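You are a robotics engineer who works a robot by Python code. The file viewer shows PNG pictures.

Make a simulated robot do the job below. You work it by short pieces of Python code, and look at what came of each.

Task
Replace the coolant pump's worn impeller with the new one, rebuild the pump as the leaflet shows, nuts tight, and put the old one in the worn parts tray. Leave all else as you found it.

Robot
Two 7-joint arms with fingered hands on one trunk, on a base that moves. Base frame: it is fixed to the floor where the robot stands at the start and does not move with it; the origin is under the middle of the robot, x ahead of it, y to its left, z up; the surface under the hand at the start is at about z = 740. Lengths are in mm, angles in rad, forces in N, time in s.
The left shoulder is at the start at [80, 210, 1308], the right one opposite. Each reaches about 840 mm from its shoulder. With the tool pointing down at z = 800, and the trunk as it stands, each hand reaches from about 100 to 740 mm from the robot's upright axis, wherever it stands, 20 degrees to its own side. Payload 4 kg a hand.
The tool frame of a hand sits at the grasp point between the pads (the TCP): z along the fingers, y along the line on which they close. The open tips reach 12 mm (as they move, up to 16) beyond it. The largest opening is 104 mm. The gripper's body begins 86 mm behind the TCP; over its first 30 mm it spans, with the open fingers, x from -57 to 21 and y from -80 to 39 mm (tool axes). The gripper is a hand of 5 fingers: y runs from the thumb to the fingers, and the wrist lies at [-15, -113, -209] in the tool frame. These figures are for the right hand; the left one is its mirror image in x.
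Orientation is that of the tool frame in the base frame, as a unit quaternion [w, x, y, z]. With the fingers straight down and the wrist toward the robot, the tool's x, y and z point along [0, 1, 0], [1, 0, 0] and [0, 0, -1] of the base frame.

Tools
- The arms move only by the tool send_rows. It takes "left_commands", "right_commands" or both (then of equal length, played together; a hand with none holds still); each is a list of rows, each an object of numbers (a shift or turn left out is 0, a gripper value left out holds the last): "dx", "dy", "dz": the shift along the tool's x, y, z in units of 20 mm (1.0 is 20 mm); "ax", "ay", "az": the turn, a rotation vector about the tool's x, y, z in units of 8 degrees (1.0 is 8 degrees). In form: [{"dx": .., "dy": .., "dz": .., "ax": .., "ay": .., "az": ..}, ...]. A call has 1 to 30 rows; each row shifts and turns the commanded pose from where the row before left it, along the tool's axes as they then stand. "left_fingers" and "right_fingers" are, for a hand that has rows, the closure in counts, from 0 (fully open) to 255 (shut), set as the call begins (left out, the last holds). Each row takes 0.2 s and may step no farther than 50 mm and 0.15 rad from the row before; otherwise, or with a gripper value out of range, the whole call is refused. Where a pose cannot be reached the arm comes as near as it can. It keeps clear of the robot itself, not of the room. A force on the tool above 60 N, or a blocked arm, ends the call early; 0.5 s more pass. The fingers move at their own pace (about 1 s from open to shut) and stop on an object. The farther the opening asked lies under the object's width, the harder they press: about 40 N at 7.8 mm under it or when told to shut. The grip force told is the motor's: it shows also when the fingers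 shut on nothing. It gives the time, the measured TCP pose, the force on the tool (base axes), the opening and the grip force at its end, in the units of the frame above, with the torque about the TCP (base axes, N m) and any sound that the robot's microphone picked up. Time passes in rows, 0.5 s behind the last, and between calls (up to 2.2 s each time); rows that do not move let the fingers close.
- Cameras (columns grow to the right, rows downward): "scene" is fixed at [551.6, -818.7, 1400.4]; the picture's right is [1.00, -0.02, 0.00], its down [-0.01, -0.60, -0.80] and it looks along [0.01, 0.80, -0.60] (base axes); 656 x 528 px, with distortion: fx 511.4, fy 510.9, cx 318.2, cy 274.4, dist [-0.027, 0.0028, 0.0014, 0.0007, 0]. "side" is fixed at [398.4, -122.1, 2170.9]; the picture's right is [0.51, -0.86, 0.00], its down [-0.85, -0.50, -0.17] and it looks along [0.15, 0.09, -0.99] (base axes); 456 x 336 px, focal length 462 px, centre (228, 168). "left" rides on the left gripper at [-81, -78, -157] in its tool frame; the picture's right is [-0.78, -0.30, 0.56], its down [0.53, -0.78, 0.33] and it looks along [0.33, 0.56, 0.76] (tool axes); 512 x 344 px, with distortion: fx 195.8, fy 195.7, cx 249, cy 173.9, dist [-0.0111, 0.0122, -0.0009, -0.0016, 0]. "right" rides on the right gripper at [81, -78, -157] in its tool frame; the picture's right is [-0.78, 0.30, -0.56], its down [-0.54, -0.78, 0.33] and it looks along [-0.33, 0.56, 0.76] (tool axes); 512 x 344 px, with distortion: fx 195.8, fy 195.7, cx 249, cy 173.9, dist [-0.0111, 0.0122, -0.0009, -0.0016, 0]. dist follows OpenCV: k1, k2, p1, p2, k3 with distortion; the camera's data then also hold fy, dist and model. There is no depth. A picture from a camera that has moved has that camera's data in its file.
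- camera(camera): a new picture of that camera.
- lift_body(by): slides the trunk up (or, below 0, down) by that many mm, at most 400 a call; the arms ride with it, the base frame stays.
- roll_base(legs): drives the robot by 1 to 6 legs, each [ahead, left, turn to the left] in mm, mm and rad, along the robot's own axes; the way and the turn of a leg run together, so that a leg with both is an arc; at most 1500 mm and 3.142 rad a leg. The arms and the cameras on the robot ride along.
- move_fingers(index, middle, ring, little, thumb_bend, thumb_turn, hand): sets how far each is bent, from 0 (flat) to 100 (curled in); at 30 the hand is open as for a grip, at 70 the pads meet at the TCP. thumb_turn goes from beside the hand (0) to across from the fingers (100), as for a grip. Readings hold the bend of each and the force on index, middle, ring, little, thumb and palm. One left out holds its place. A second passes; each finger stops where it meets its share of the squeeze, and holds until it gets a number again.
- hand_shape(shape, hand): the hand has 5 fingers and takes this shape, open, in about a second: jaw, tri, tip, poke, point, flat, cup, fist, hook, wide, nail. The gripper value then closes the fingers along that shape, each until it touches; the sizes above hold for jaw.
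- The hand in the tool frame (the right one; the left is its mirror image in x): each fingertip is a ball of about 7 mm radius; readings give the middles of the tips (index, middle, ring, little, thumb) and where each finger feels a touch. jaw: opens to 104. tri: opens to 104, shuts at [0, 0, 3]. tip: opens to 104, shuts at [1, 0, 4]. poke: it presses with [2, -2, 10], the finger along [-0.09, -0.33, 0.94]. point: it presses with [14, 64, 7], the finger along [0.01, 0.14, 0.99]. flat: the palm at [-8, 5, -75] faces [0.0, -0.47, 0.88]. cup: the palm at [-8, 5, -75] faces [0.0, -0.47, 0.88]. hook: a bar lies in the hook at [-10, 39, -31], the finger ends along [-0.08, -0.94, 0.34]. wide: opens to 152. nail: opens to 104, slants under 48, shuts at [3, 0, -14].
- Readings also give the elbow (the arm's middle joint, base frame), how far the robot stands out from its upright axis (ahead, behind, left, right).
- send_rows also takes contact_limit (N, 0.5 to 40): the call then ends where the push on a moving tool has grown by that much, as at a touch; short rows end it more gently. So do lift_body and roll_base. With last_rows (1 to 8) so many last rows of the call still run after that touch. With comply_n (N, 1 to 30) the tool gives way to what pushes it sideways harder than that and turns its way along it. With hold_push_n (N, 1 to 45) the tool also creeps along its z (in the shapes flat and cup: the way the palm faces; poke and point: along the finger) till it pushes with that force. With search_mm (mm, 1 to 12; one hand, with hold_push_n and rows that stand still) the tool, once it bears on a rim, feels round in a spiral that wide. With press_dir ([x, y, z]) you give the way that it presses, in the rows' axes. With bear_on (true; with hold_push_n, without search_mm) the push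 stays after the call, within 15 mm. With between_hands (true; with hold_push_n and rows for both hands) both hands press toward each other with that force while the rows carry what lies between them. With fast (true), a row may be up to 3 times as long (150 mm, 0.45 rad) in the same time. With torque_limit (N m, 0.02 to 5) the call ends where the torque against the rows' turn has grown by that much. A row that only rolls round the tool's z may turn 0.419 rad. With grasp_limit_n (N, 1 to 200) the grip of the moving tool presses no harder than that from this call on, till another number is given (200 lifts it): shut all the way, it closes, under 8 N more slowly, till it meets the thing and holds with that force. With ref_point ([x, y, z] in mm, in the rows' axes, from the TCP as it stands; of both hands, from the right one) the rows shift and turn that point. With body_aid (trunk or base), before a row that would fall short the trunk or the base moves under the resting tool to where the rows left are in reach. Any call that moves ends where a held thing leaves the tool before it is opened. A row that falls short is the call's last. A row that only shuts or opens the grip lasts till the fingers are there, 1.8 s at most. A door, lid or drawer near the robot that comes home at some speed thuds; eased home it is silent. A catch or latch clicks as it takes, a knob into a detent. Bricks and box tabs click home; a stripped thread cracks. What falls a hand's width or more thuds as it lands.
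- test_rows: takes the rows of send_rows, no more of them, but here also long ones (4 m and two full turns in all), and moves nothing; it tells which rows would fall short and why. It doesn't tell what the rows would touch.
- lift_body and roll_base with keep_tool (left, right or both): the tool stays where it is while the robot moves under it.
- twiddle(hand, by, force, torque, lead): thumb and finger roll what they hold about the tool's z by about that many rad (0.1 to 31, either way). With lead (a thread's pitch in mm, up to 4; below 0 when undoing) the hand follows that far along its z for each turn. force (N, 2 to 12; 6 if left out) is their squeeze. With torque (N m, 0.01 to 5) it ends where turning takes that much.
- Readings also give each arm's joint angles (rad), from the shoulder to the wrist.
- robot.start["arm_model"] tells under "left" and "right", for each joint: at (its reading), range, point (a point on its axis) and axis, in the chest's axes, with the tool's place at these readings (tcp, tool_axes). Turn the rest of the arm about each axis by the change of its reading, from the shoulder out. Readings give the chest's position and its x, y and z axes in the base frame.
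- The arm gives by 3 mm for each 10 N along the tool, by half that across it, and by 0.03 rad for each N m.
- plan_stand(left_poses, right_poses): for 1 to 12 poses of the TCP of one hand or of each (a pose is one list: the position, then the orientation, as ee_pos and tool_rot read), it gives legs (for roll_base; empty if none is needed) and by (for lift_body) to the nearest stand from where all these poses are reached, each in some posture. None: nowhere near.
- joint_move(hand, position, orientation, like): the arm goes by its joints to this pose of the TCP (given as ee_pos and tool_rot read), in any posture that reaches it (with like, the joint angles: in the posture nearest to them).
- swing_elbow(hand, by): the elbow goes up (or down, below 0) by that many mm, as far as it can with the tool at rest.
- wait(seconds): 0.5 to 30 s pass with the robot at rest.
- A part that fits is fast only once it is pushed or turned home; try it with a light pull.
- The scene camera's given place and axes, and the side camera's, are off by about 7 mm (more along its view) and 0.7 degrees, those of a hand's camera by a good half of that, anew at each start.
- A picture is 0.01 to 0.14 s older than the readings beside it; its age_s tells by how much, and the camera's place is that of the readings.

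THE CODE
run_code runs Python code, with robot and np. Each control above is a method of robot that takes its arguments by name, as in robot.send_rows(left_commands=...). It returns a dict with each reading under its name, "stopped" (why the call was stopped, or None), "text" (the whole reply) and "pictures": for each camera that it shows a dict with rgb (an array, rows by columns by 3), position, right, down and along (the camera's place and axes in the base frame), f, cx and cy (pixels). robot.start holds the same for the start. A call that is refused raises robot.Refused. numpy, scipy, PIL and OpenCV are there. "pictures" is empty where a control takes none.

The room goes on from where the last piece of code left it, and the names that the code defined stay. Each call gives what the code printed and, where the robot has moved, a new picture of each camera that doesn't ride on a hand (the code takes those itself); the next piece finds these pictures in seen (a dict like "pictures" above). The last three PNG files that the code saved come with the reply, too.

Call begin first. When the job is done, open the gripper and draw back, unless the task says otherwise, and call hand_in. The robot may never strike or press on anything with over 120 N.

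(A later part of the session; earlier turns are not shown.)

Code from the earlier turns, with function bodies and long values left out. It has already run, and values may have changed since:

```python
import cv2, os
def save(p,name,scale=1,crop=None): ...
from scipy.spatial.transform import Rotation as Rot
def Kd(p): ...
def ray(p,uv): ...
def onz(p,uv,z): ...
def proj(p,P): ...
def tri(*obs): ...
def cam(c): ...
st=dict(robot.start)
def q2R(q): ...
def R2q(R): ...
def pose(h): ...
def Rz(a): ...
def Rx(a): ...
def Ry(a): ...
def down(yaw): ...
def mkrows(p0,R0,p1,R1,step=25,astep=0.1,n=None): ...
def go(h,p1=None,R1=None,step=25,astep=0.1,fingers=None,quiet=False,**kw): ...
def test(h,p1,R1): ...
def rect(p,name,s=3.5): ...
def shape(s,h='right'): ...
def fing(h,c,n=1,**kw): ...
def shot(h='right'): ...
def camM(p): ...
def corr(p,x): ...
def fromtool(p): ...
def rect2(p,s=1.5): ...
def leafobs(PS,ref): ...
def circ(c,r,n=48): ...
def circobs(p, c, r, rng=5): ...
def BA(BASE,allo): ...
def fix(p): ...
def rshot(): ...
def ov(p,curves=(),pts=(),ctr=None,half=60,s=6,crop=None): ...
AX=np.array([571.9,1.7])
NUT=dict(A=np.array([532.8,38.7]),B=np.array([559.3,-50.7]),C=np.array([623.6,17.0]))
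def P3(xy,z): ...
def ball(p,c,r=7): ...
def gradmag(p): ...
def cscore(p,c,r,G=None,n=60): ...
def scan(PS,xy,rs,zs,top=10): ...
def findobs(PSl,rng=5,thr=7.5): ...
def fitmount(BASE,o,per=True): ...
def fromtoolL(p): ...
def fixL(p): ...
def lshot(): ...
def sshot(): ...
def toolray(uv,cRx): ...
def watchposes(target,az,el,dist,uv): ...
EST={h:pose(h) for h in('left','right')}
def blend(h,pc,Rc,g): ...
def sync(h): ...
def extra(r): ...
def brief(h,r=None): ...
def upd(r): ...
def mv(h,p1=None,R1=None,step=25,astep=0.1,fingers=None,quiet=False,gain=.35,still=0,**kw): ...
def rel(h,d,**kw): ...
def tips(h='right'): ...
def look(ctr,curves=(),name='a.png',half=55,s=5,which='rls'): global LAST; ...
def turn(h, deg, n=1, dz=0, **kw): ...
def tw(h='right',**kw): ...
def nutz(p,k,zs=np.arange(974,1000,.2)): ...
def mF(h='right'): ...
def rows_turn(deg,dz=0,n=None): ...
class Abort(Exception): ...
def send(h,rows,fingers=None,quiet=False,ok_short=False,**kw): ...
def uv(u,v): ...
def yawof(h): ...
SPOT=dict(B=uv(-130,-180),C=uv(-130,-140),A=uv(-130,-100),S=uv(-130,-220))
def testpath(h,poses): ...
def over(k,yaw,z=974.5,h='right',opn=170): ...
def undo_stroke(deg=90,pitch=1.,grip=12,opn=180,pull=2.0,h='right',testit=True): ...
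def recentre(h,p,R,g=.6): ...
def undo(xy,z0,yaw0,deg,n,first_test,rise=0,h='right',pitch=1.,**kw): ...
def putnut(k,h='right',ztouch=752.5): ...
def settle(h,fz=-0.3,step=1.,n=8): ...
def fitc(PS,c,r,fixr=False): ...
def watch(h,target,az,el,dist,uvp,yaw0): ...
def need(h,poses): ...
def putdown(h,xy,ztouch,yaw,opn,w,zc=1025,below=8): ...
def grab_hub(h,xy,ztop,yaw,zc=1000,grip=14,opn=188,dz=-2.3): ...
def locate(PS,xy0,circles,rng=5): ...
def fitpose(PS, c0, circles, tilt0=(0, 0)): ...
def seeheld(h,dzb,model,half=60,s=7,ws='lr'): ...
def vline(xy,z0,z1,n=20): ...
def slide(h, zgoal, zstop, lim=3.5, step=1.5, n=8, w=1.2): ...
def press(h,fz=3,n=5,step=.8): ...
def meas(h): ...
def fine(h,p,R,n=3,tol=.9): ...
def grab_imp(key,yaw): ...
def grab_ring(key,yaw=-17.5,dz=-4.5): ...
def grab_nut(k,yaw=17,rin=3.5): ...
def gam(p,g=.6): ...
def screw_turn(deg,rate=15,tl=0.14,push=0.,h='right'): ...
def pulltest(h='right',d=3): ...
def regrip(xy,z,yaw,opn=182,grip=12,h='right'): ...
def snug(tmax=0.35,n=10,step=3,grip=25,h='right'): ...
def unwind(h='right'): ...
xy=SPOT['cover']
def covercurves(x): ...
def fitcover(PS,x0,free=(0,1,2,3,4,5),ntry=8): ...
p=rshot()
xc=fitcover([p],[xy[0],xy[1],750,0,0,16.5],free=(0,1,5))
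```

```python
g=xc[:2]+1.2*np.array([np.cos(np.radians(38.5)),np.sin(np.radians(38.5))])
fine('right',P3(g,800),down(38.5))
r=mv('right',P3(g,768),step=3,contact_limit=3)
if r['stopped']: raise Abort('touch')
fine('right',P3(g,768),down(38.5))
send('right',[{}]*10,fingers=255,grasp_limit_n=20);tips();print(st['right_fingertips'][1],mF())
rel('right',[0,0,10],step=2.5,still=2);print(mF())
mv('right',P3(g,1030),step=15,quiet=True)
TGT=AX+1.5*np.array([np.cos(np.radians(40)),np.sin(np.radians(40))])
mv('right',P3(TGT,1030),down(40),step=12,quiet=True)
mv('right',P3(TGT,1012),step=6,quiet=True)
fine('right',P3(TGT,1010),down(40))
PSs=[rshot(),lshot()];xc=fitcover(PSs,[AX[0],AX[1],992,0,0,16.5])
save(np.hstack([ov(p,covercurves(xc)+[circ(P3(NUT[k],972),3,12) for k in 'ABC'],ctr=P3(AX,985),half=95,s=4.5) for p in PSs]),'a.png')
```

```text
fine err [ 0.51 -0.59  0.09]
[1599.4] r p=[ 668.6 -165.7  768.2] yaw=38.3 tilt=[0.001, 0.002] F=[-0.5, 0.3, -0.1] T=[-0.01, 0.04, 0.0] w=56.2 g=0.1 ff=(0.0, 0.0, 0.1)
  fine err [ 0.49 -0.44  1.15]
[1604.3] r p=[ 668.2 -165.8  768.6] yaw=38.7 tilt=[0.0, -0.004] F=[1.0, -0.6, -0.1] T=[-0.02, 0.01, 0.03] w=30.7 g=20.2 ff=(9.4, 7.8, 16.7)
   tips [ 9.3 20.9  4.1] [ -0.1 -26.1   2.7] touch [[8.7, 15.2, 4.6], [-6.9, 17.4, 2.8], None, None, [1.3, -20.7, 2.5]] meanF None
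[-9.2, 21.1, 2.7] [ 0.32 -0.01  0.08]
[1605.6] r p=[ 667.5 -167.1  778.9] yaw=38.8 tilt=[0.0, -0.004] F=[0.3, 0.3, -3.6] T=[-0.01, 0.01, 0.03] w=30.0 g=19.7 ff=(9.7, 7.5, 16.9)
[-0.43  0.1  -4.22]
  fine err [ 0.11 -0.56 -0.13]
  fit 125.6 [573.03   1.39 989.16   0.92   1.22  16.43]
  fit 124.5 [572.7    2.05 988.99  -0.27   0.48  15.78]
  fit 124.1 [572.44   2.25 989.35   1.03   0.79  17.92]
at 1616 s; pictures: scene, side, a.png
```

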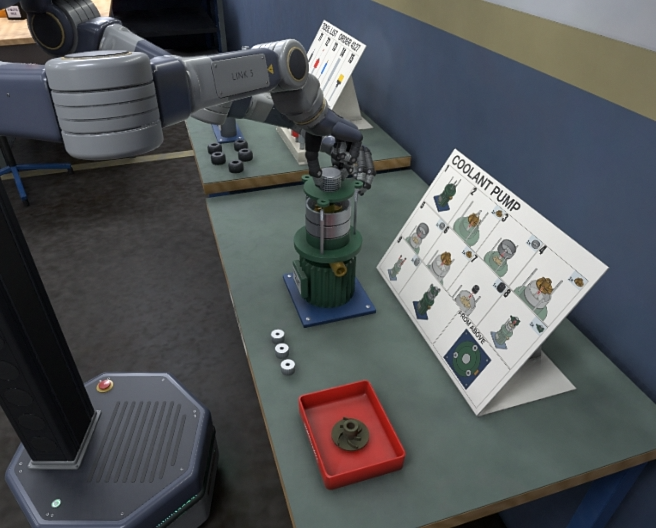

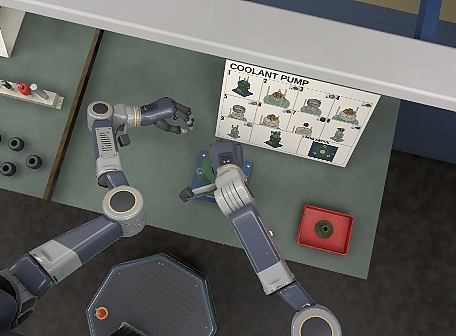

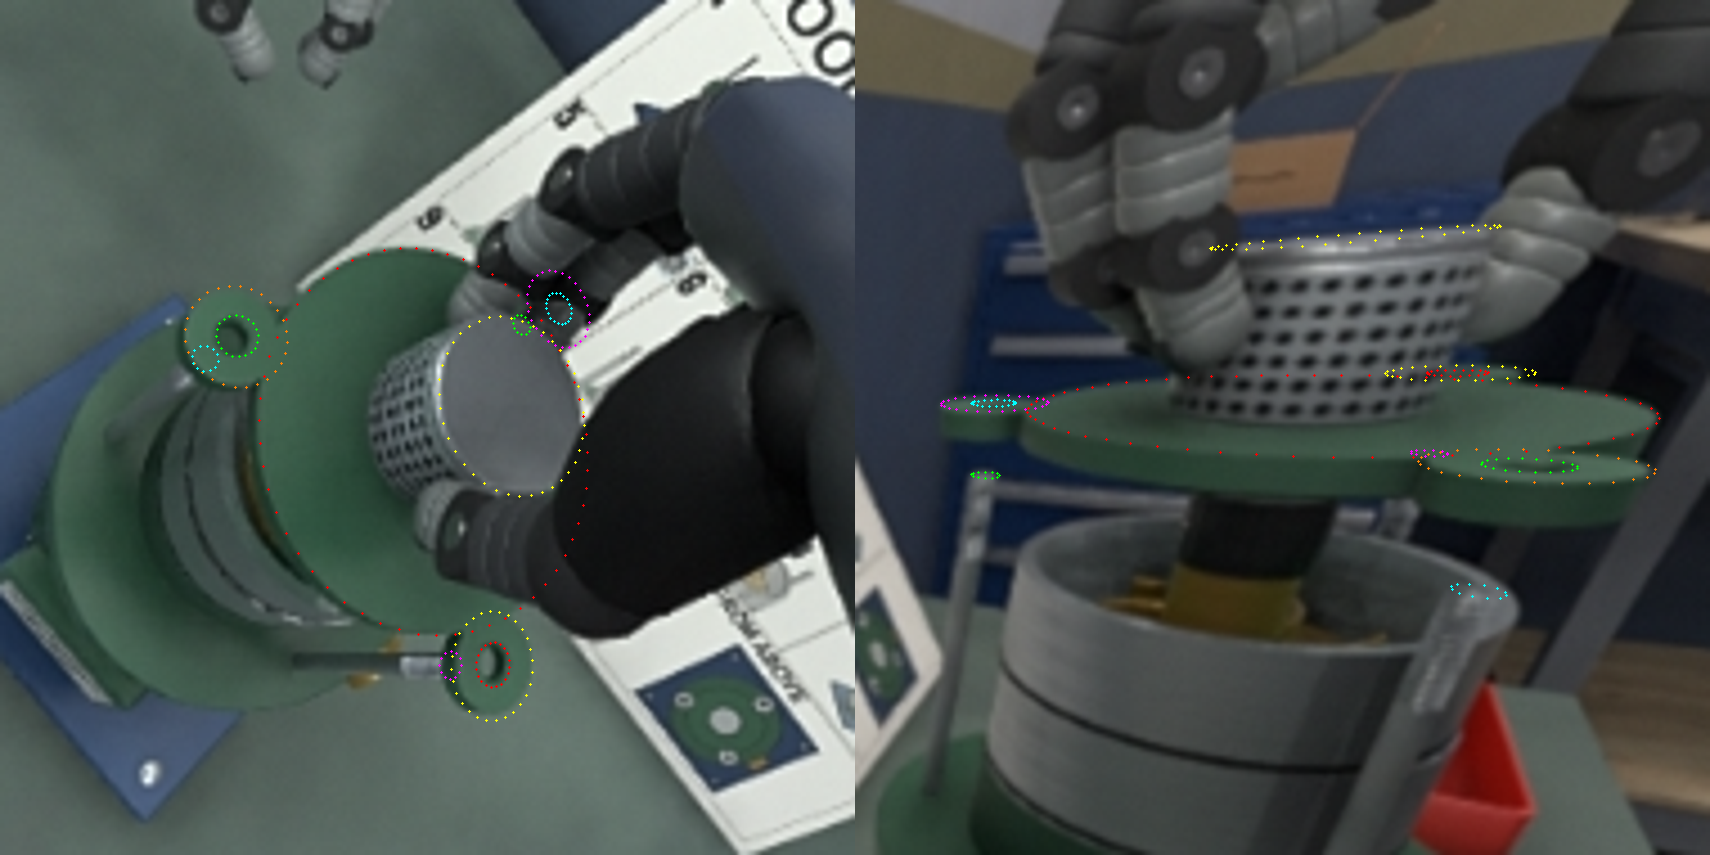

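```python
TGT=TGT+[-.7,.3]
mv('right',P3(TGT,1002),step=2,contact_limit=3,gain=0);send('right',[{}]*2,quiet=True)
PSs=[rshot(),lshot()];xc=fitcover(PSs,[AX[0],AX[1],981,0,0,16.5],ntry=10)
cv=covercurves(xc)[2::2]+[circ(P3(NUT[k],972),3,12) for k in 'ABC']+[vline(NUT[k],930,985,14) for k in 'ABC']
save(np.hstack([ov(p,cv,ctr=P3(AX,975),half=88,s=5) for p in PSs]),'a.png')
```

```text
[1617.5] r p=[ 572.9    2.9 1002.1] yaw=39.9 tilt=[-0.002, 0.005] F=[-0.5, -0.3, -4.2] T=[-0.03, 0.01, 0.0] w=29.7 g=20.1 ff=(10.0, 8.1, 16.9)
  fit 125.6 [571.83   3.62 981.08   1.02   1.39  15.65]
  fit 125.6 [571.85   3.65 981.08   1.04   1.38  15.64]
  fit 124.8 [572.5    3.23 981.02   0.66   1.74  16.07]
at 1618 s; pictures: scene, side, a.png
```

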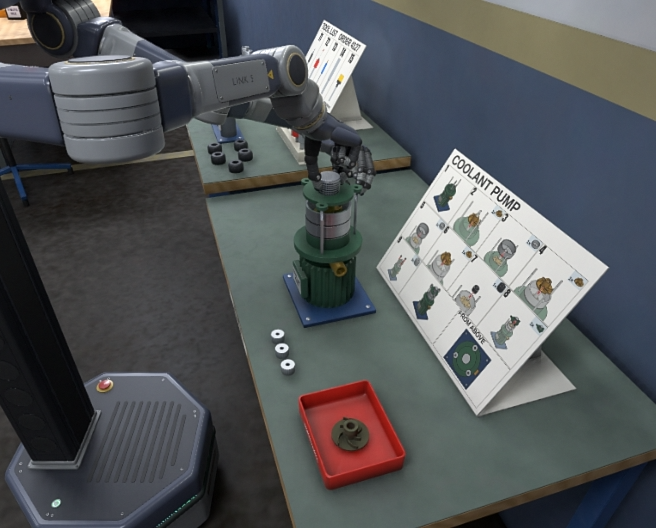

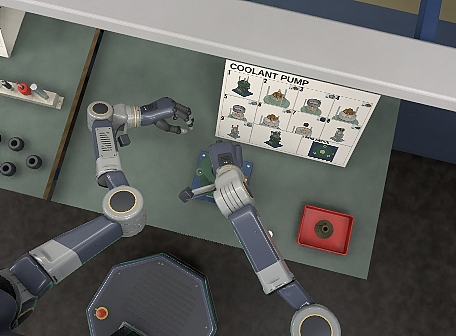

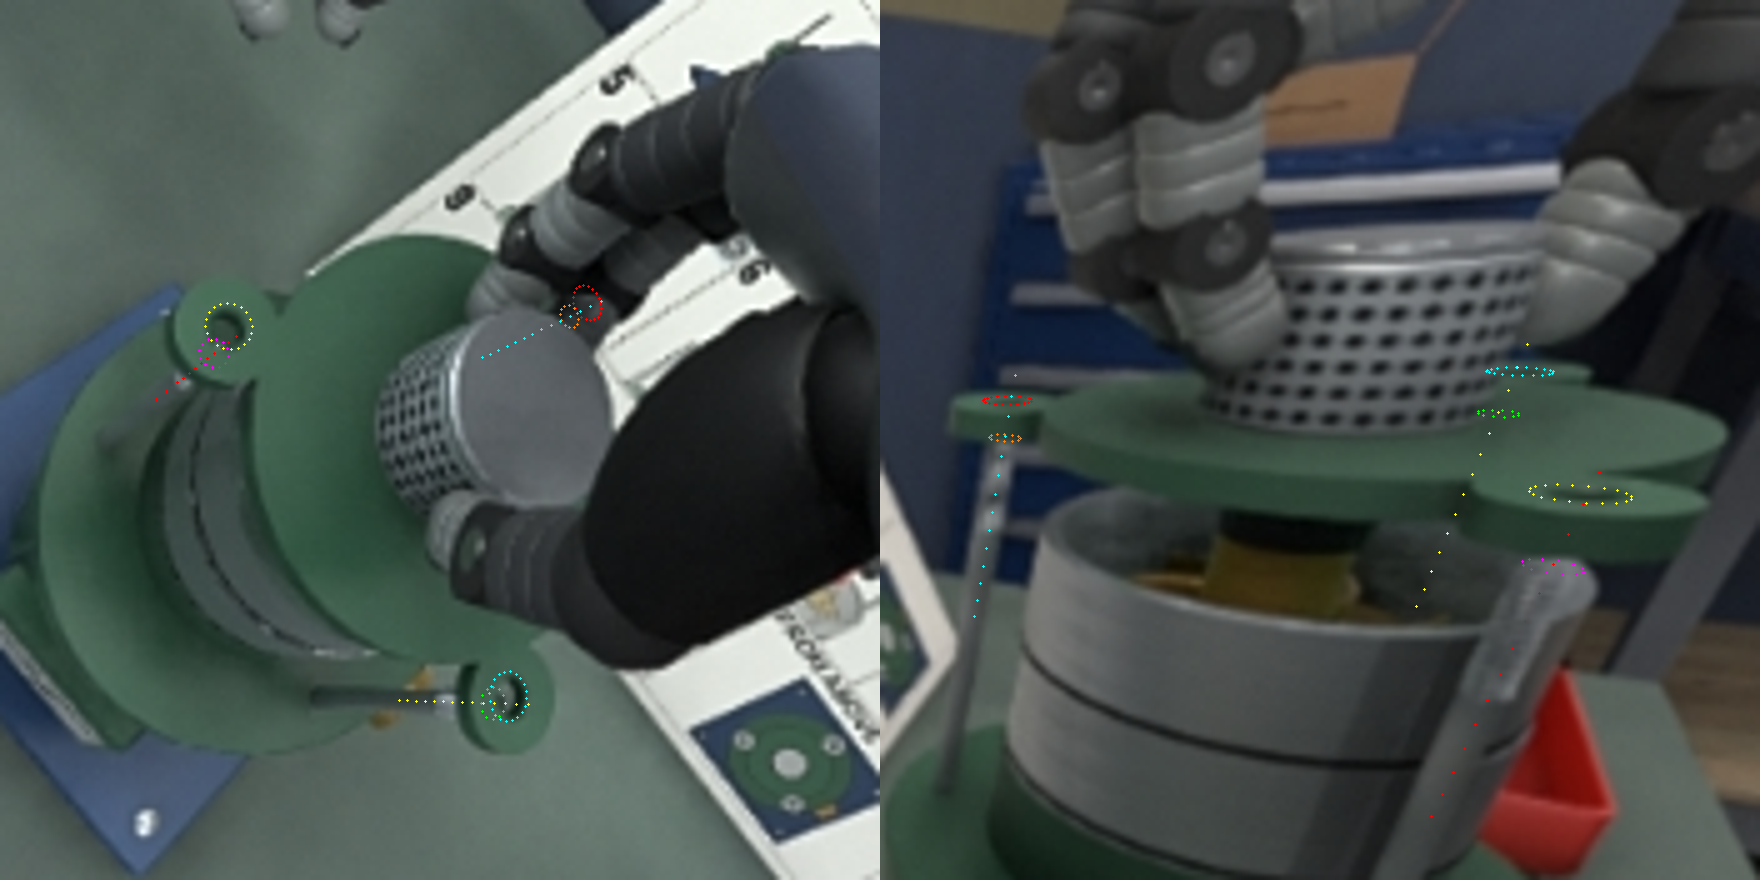

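```python
TGT=TGT+[0,-.6]
mv('right',P3(TGT,1001),gain=0,quiet=True)
r=mv('right',P3(TGT,976),step=1,contact_limit=4.5)
send('right',[{}]*3);print(mF())
look(P3(AX,965),[circ(P3(AX,962),45.8)],half=88,s=5,which='rl')
```

```text
[1623.3] r p=[572.5   1.5 983.2] yaw=39.9 tilt=[0.001, 0.006] F=[0.1, -0.7, -2.3] T=[-0.01, -0.04, 0.05] w=28.9 g=19.5 ff=(9.8, 8.0, 17.5) STOP=stopped in row 21 (right hand): the force on the tool changed by as much as was asked; the
[1624.0] r p=[572.6   1.5 983.2] yaw=39.9 tilt=[0.001, 0.006] F=[-1.1, -1.1, -3.4] T=[0.02, -0.03, 0.04] w=28.9 g=20.3 ff=(9.8, 8.1, 17.5)
[-0.6  -0.06 -3.02]
at 1624 s; pictures: scene, side, a.png
```

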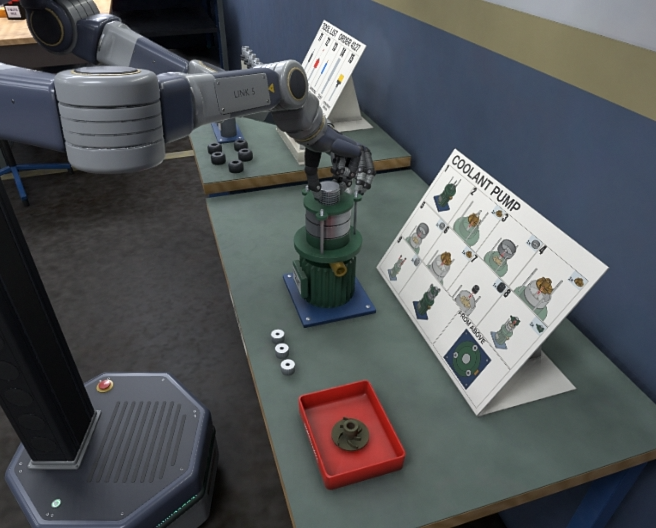

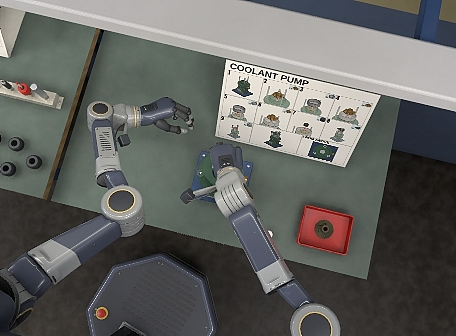

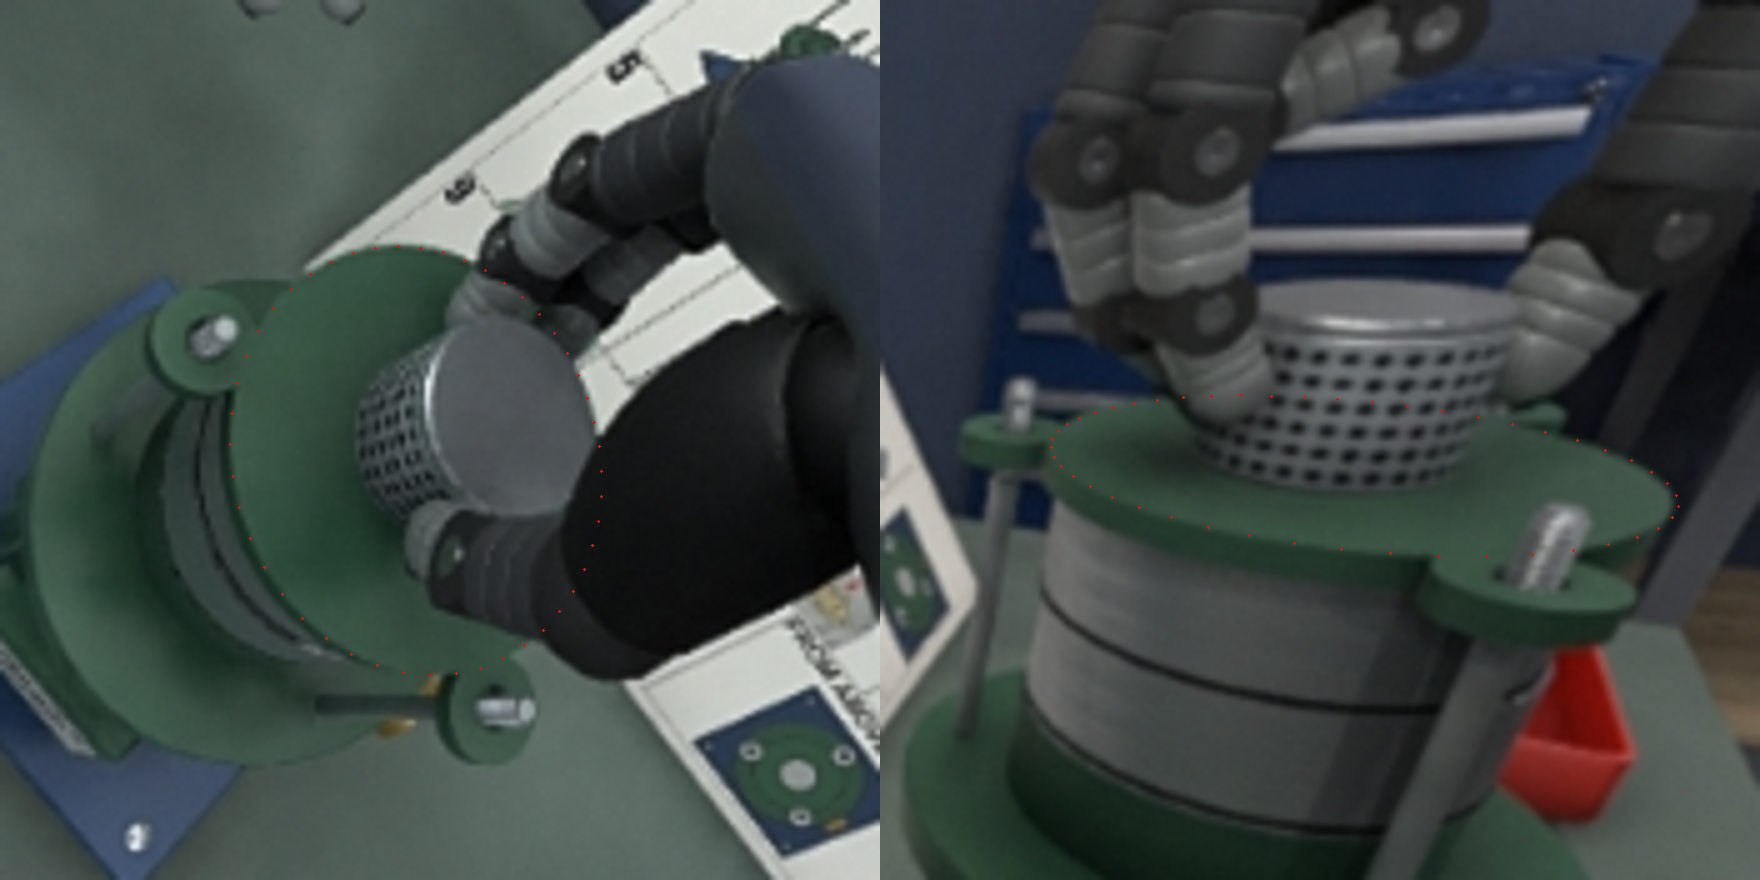

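```python
brief('right'); brief('left')
print(NUT,SPOT)
```

```text
[1624.0] r p=[572.6   1.5 983.2] yaw=39.9 tilt=[0.001, 0.006] F=[-1.1, -1.1, -3.4] T=[0.02, -0.03, 0.04] w=28.9 g=20.3 ff=(9.8, 8.1, 17.5)
[1624.0] l p=[631.3 145.1 906.8] yaw=-19.8 tilt=[0.099, -0.7] F=[0.5, -0.4, -0.3] T=[0.0, 0.02, 0.01] w=6.0 g=0.1 ff=(0.1, 0.1, 0.0)
{'A': array([532.8,  38.7]), 'B': array([559.3, -50.7]), 'C': array([623.6,  17. ]), 'S': array([571.9,   1.7])} {'B': array([ 498.38, -207.81]), 'C': array([ 487.02, -169.46]), 'A': array([ 475.65, -131.1 ]), 'S': array([461.42, -93.6 ]), 'cover': array([ 669.01, -167.7 ]), 'I3': array([439.1 ,  97.95]), 'R2': array([417.44, 206.26]), 'I2': array([553.45, 204.82]), 'R1': array([506.94, 326.63]), 'tray': array([ 598., -345.]), 'N': array([736.62, 204.5 ])}
at 1624 s; pictures: none, as the robot has not moved
```

```python
ok=press('right',fz=2.5,n=6)
print(ok); brief('right')
send('right',[{}]*5,fingers=115)
tips('right')
p,R=meas('right'); sync('right')
mv('right',P3(p[:2],1025),step=8,still=2)
look(P3(AX,962),[circ(P3(AX,962),46,60),circ(P3(AX,991),19.5,40)]+[circ(P3(NUT[k],972),3,10) for k in 'ABC'],'a.png',half=85,s=5,which='rl')
```

```text
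z 983.0 [ 0.29  0.12 -1.72]
  z 982.8 [-0.01 -0.33  0.77]
  z 982.8 [-0.14 -0.76  1.49]
  z 983.2 [-0.66 -0.27  3.39]
True
[1628.1] r p=[573.2   2.2 983.3] yaw=39.9 tilt=[0.001, 0.006] F=[0.4, -0.3, 3.2] T=[0.06, -0.04, 0.0] w=29.3 g=19.9 ff=(10.0, 8.4, 17.8)
[1631.0] r p=[573.1   2.  983.5] yaw=39.8 tilt=[-0.001, 0.003] F=[0.7, -0.9, 0.2] T=[-0.01, 0.01, 0.01] w=57.1 g=0.0 ff=(0.1, 0.0, 0.1)
   tips [ 9.4 35.5  3.8] [  0.5 -36.5   3.8] touch None meanF None
[1632.6] r p=[ 572.6    1.7 1022.6] yaw=39.8 tilt=[-0.001, 0.003] F=[0.2, -0.3, 0.5] T=[-0.02, 0.01, 0.0] w=57.1 g=0.1 ff=(0.0, 0.0, 0.0)
at 1633 s; pictures: scene, side, a.png
```

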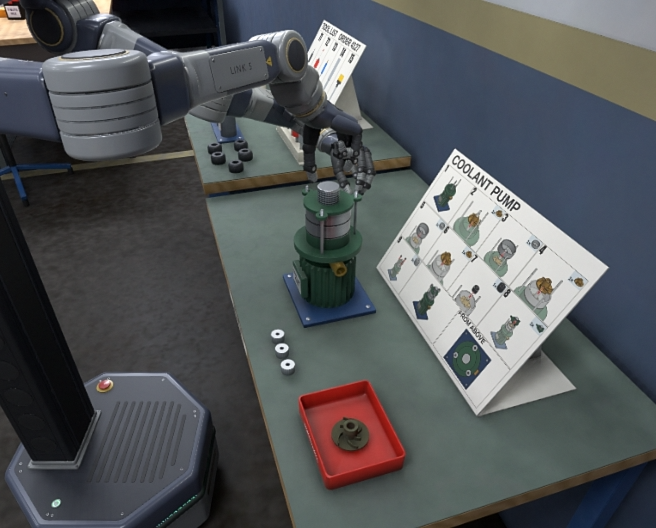

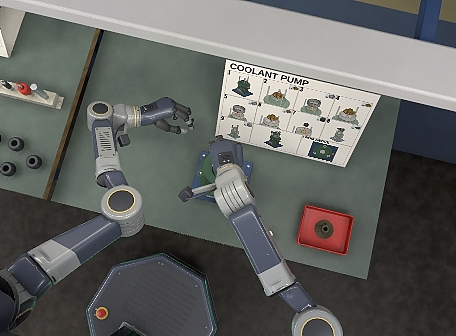

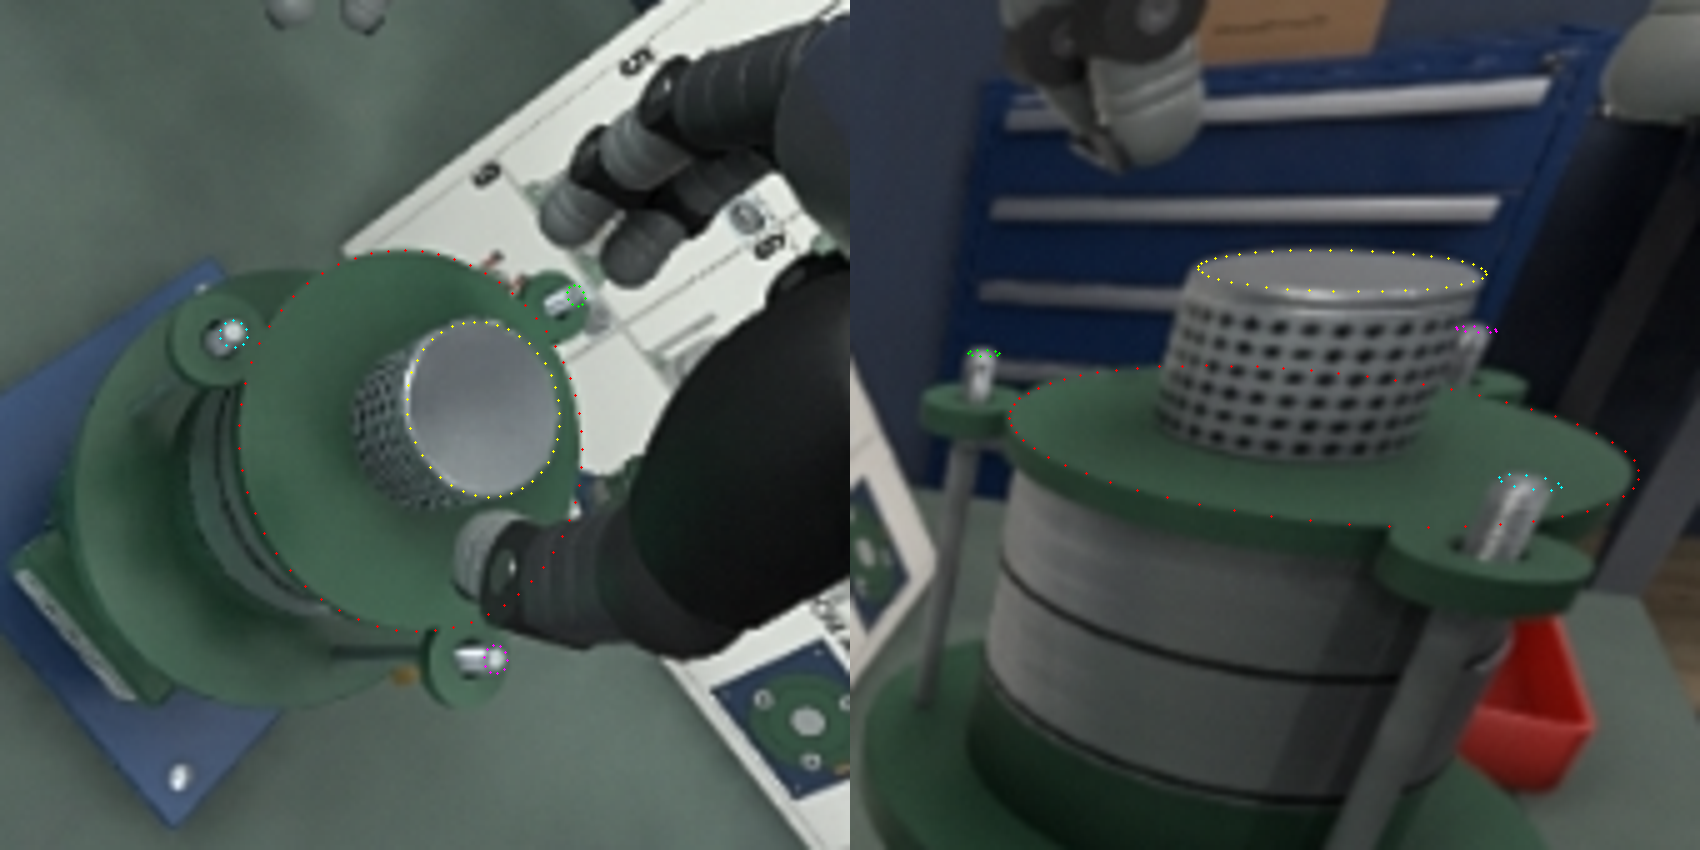

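```python
mv('right',P3([540,-70],1040),down(17),quiet=True)
shape('tip')
print(LAST['l']['position'])
for k,ys in [('A',[92,47,2]),('B',[35,-13,-45,-60]),('C',[101,78,55])]:
    print(k,[ (y,testpath('right',[(P3(NUT[k],1025),down(y)),(P3(NUT[k],975),down(y))])[:30]) for y in ys])
hN=grab_nut('A',yaw=17,rin=3.5);print(hN)
brief('right')
```

```text
[ 513.18  225.83 1031.31]
A [(92, 'every row is in reach'), (47, 'every row is in reach'), (2, 'every row is in reach')]
B [(35, 'every row is in reach'), (-13, 'every row is in reach'), (-45, 'every row is in reach'), (-60, 'every row is in reach')]
C [(101, 'every row is in reach'), (78, 'every row is in reach'), (55, 'every row is in reach')]
A [ 476.15 -131.35] [ 0.5  -0.25]
  fine err [-0.12 -0.1  -0.05]
[1645.6] r p=[ 476.9 -132.   753.6] yaw=17.2 tilt=[-0.001, -0.002] F=[-0.2, -0.2, -0.6] T=[0.01, 0.0, -0.01] w=34.6 g=0.0 ff=(0.0, 0.1, 0.0)
  fine err [ 1.27 -0.66 -0.76]
[1649.4] r p=[ 478.  -132.2  752.6] yaw=16.7 tilt=[0.0, 0.0] F=[-0.7, -0.5, -0.2] T=[0.01, -0.02, 0.0] w=17.4 g=12.5 ff=(11.4, 0.0, 11.4)
   tips [ 1.1 15.   4. ] [ -0.3 -17.    3.3] touch [[0.2, 10.5, 3.7], None, None, None, [0.3, -12.1, 2.9]] meanF None
  F [-0.02 -0.01 -0.05]
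  weight [-0.57  0.16 -0.47]
12.449392705051196
[1654.2] r p=[ 474.7 -130.  1020.3] yaw=16.7 tilt=[0.0, 0.0] F=[-0.1, -0.4, 0.3] T=[-0.01, -0.03, -0.01] w=17.3 g=12.0 ff=(11.6, 0.1, 11.6)
at 1654 s; pictures: scene, side, c.png
```

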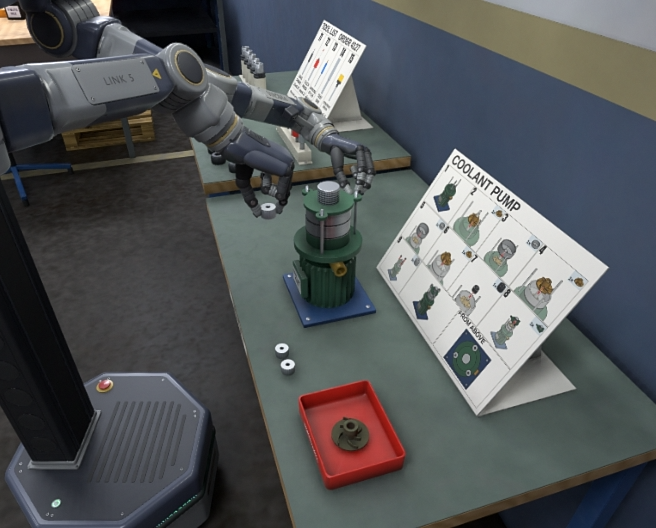

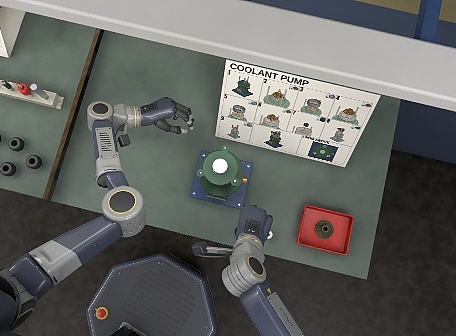

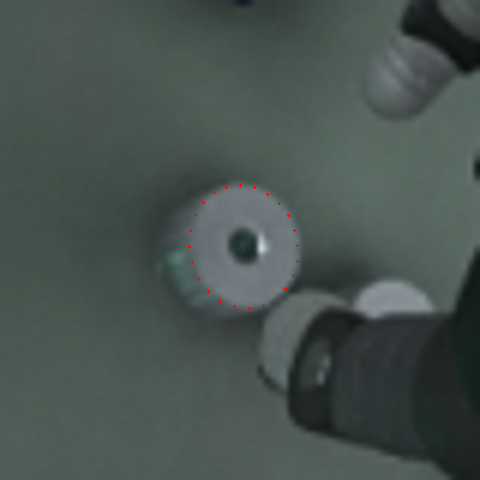

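```python
def nutcurves(xy,zb):
    return [circ(P3(xy,zb),11.9,30),circ(P3(xy,zb+16.1),11.9,30),circ(P3(xy,zb+16.1),3.2,10),circ(P3(xy,972),2.7,10)]
def above(k,yaw,hN,zb=978):
    xy=NUT[k]
    mv('right',P3(xy,1020),down(yaw),quiet=True)
    mv('right',P3(xy,zb+hN),step=8,quiet=True,still=1)
    fine('right',P3(xy,zb+hN),down(yaw))
    look(P3(xy,zb+4),nutcurves(xy,zb),'a.png',half=40,s=10,which='rl')
    tips('right')
above('A',88,hN)
```

```text
fine err [ 0.34 -0.62 -0.15]
   tips [-0.1 15.2  4. ] [  0.8 -16.1   3.2] touch [[0.2, 11.0, 4.0], None, None, None, [1.1, -10.6, 3.2]] meanF None
at 1660 s; pictures: scene, side, a.png
```

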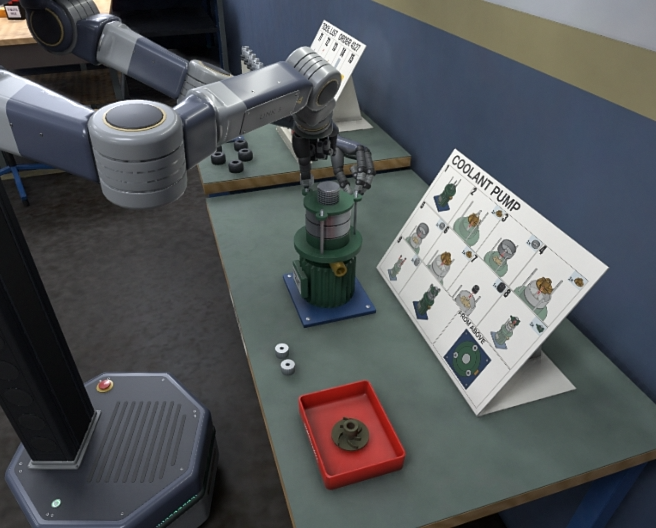

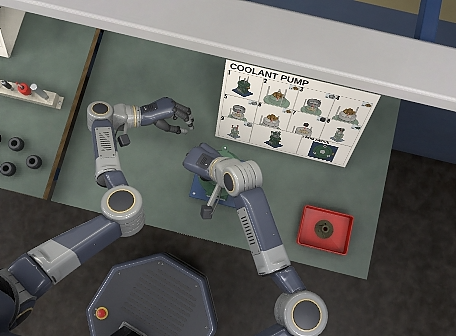

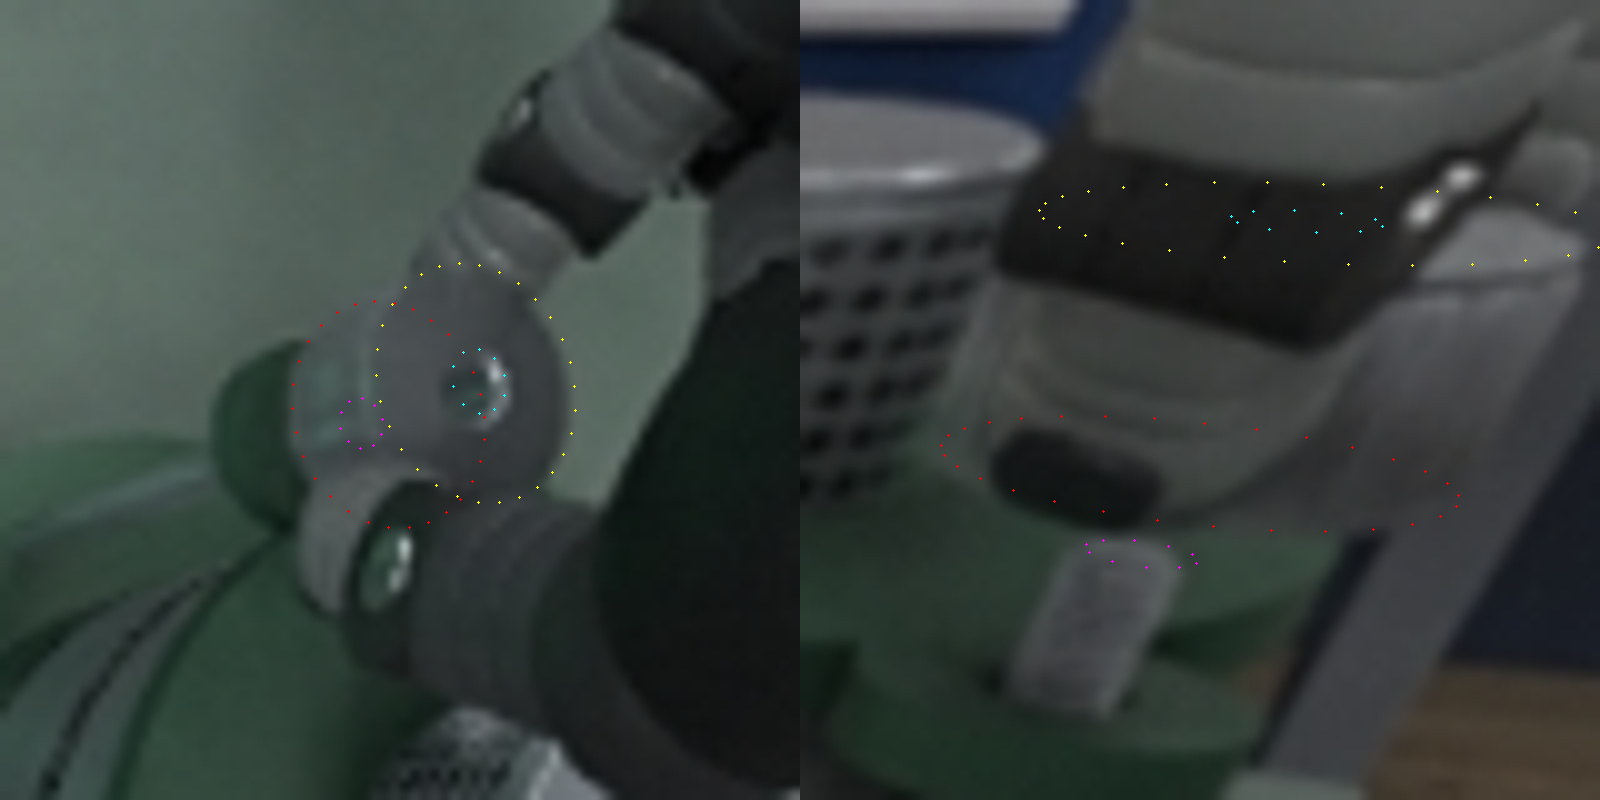

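```python
r=mv('right',P3(NUT['A'],977.5),step=1,contact_limit=2.5,still=2)
print(r['stopped']); tips('right'); print(mF('right'))
zb=meas('right')[0][2]-hN;print('nut bottom',zb)
look(P3(NUT['A'],zb+6),nutcurves(NUT['A'],zb),'a.png',half=40,s=10,which='rl')
```

```text
[1663.6] r p=[533.   38.2 978.2] yaw=87.9 tilt=[0.002, -0.002] F=[1.2, 0.2, 0.7] T=[0.02, 0.03, 0.03] w=16.6 g=11.6 ff=(11.3, 0.1, 11.4)
None
   tips [ 1.  15.1  4.8] [  0.8 -16.1   3.2] touch [[0.8, 11.1, 4.1], None, None, None, [0.6, -10.5, 3.5]] meanF None
[0.77 0.07 1.25]
nut bottom 965.799393544795
at 1664 s; pictures: scene, side, a.png
```

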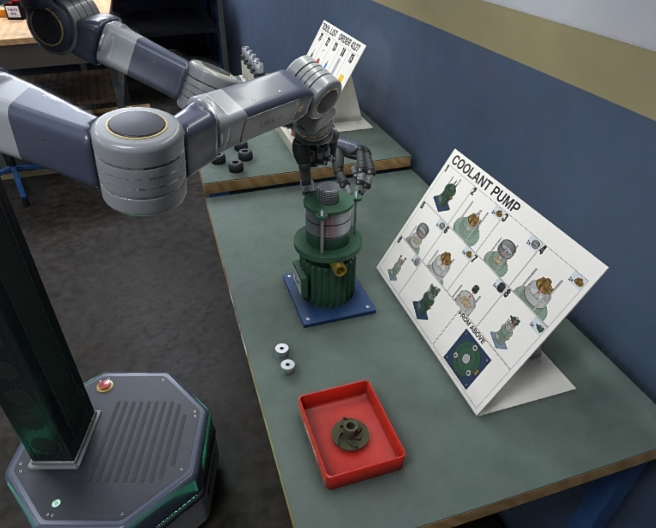

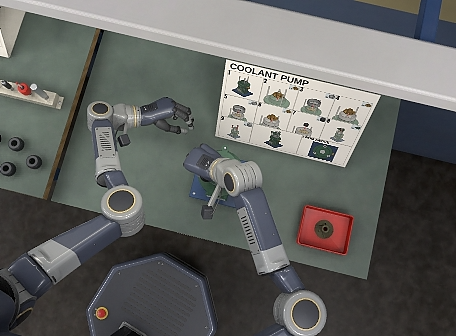

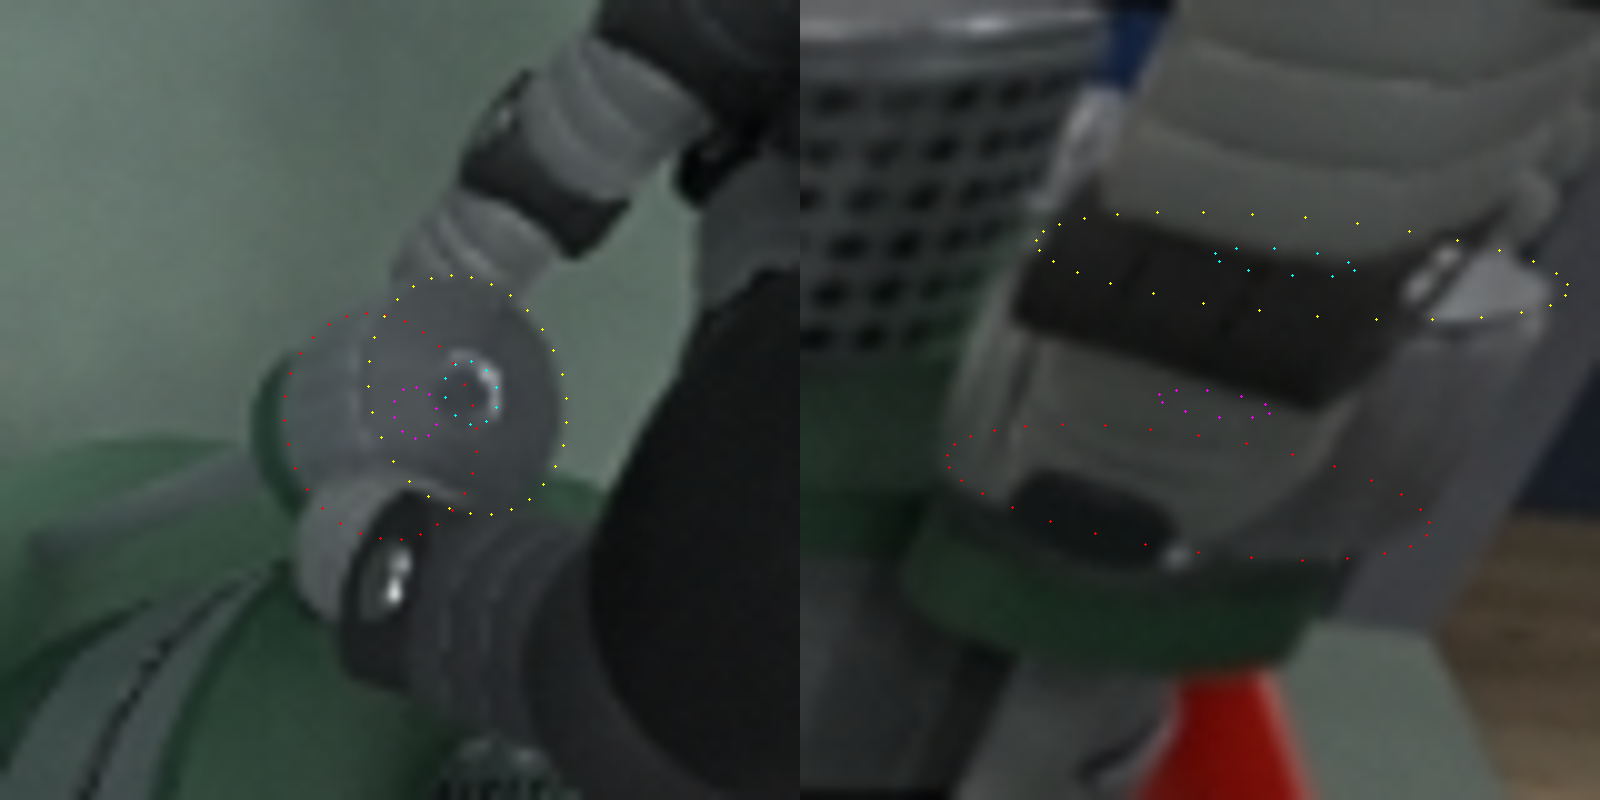

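```python
TT={}
k='A';xy=NUT[k];sync('right')
d,s=screw_turn(84,push=1.2);TT[k]=d
for i in range(3):
    if s: break
    regrip(xy,978.6-TT[k]/360,91)
    d,s=screw_turn(88,push=1.0);TT[k]+=d
print(TT);pulltest();tips('right')
zb=966.3-TT[k]/360
look(P3(xy,zb+6),nutcurves(xy,zb),'a.png',half=40,s=10,which='rl')
```

```text
turned 84 z=978.3 F=[-0.33 -0.92  2.84] Tz=0.03 g=11.5 
  turned 88 z=976.3 F=[-1.56 -2.63  2.01] Tz=0.05 g=11.6 
  turned 88 z=977.4 F=[-0.18 -0.36  2.08] Tz=0.05 g=12.0 
  turned 88 z=976.7 F=[-2.39 -3.38  0.81] Tz=0.02 g=11.7 
{'A': np.float64(348.44935201513726)}
  pull -3.92
   tips [-0.4 15.4  3.2] [  0.9 -16.7   3.2] touch [[0.0, 11.0, 3.9], None, None, None, [1.2, -12.1, 3.0]] meanF None
at 1691 s; pictures: scene, side, a.png
```

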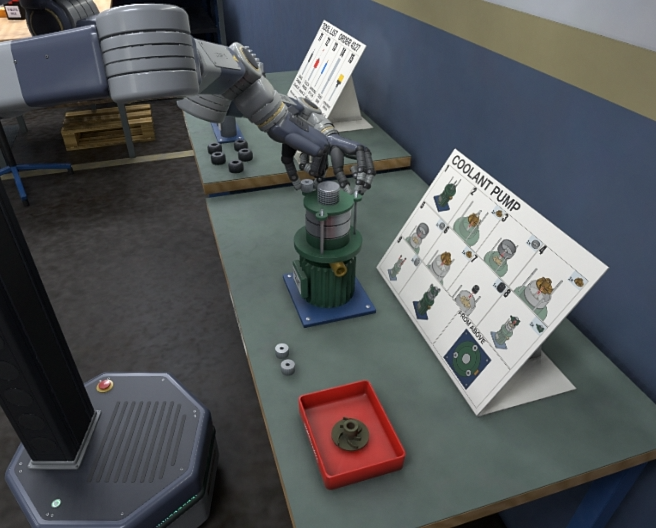

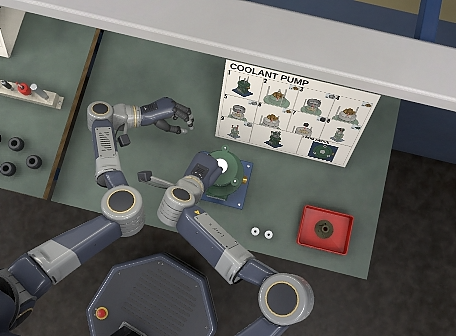

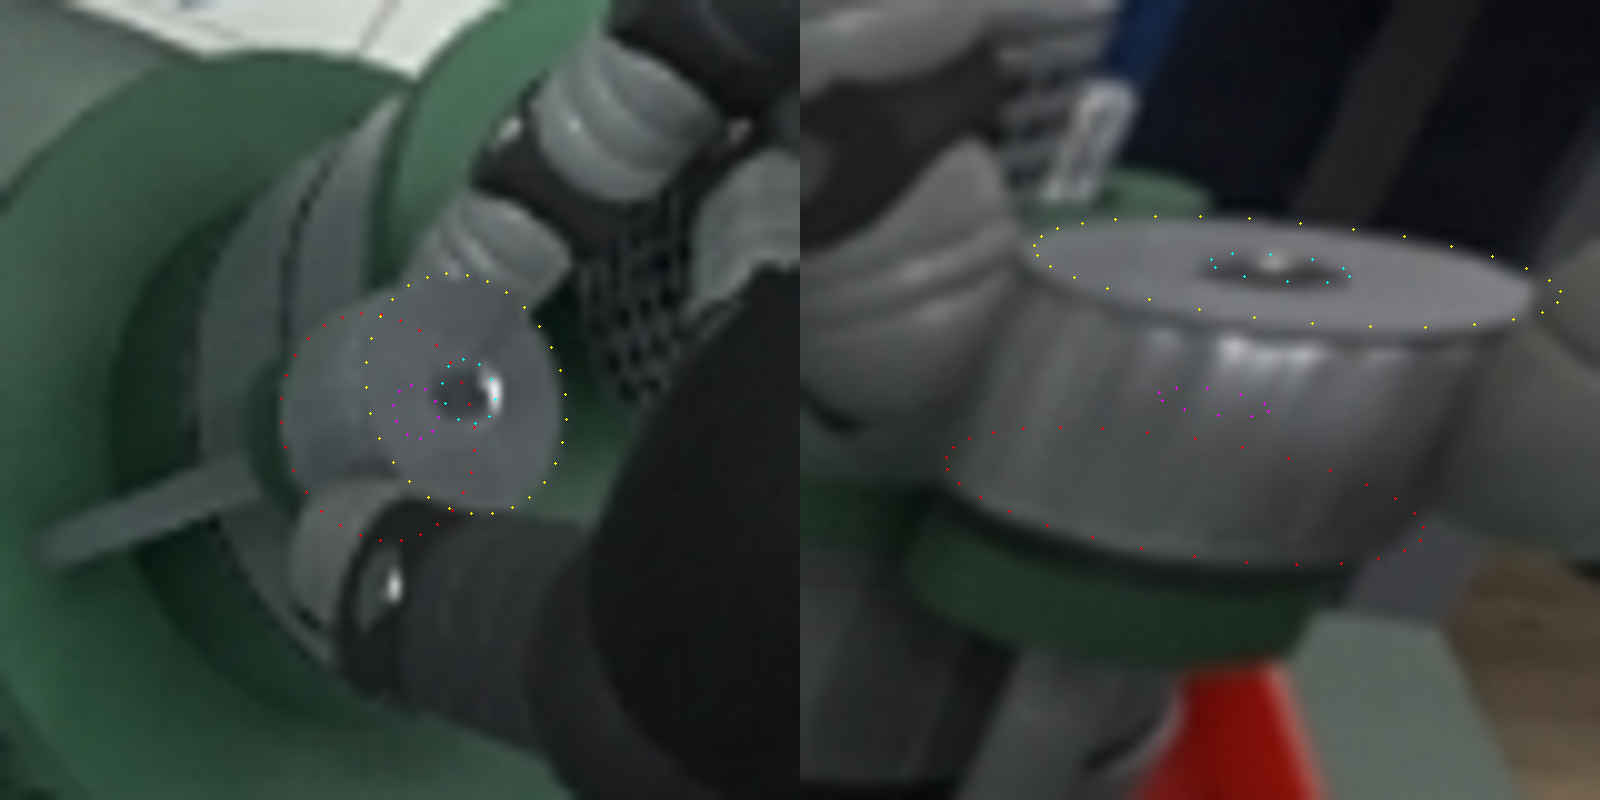

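```python
def rundown(k,yhi,span,upto,rate=15,tl=0.14):
    xy=NUT[k]
    while TT[k]<upto:
        regrip(xy,max(974.8,978.9-TT[k]/360),yhi)
        d,s=screw_turn(span,rate=rate if TT[k]<1250 else 8,tl=tl);TT[k]+=d
        if s: print('stopped');break
    print(TT);return s
s=rundown('A',91,88,1300)
tips('right')
zb=966.3-TT['A']/360
look(P3(xy,zb+6),nutcurves(xy,zb),'a.png',half=40,s=10,which='rl')
```

```text
turned 88 z=977.3 F=[-0.16 -2.6   0.42] Tz=0.03 g=12.1 
  turned 88 z=977.3 F=[-1.38 -2.52  0.19] Tz=0.02 g=11.9 
  turned 88 z=976.9 F=[ 0.69 -1.1  -0.15] Tz=0.03 g=12.3 
  turned 88 z=976.2 F=[-2.92 -3.96  0.07] Tz=0.0 g=12.2 
  turned 88 z=975.0 F=[-1.28 -0.76 -0.31] Tz=-0.01 g=11.6 
  turned 88 z=977.0 F=[-0.12 -1.01 -0.2 ] Tz=0.04 g=10.2 
  turned 88 z=975.9 F=[-1.97 -2.59 -0.19] Tz=0.01 g=11.8 
  turned 88 z=977.4 F=[ 1.22 -2.43  0.6 ] Tz=0.04 g=11.9 
  turned 88 z=975.7 F=[-1.54 -3.67 -0.05] Tz=0.02 g=11.6 
  turned 88 z=975.8 F=[ 3.22  0.42 -0.13] Tz=0.03 g=12.4 
  turned 88 z=976.8 F=[ 1.72 -3.78 -1.65] Tz=0.01 g=11.9 
{'A': np.float64(1317.1247973844518)}
   tips [ 0.1 16.4  4.1] [  0.2 -16.5   2.7] touch [[-0.7, 12.2, 4.3], None, None, None, [0.7, -11.2, 2.5]] meanF None
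at 1777 s; pictures: scene, side, a.png
```

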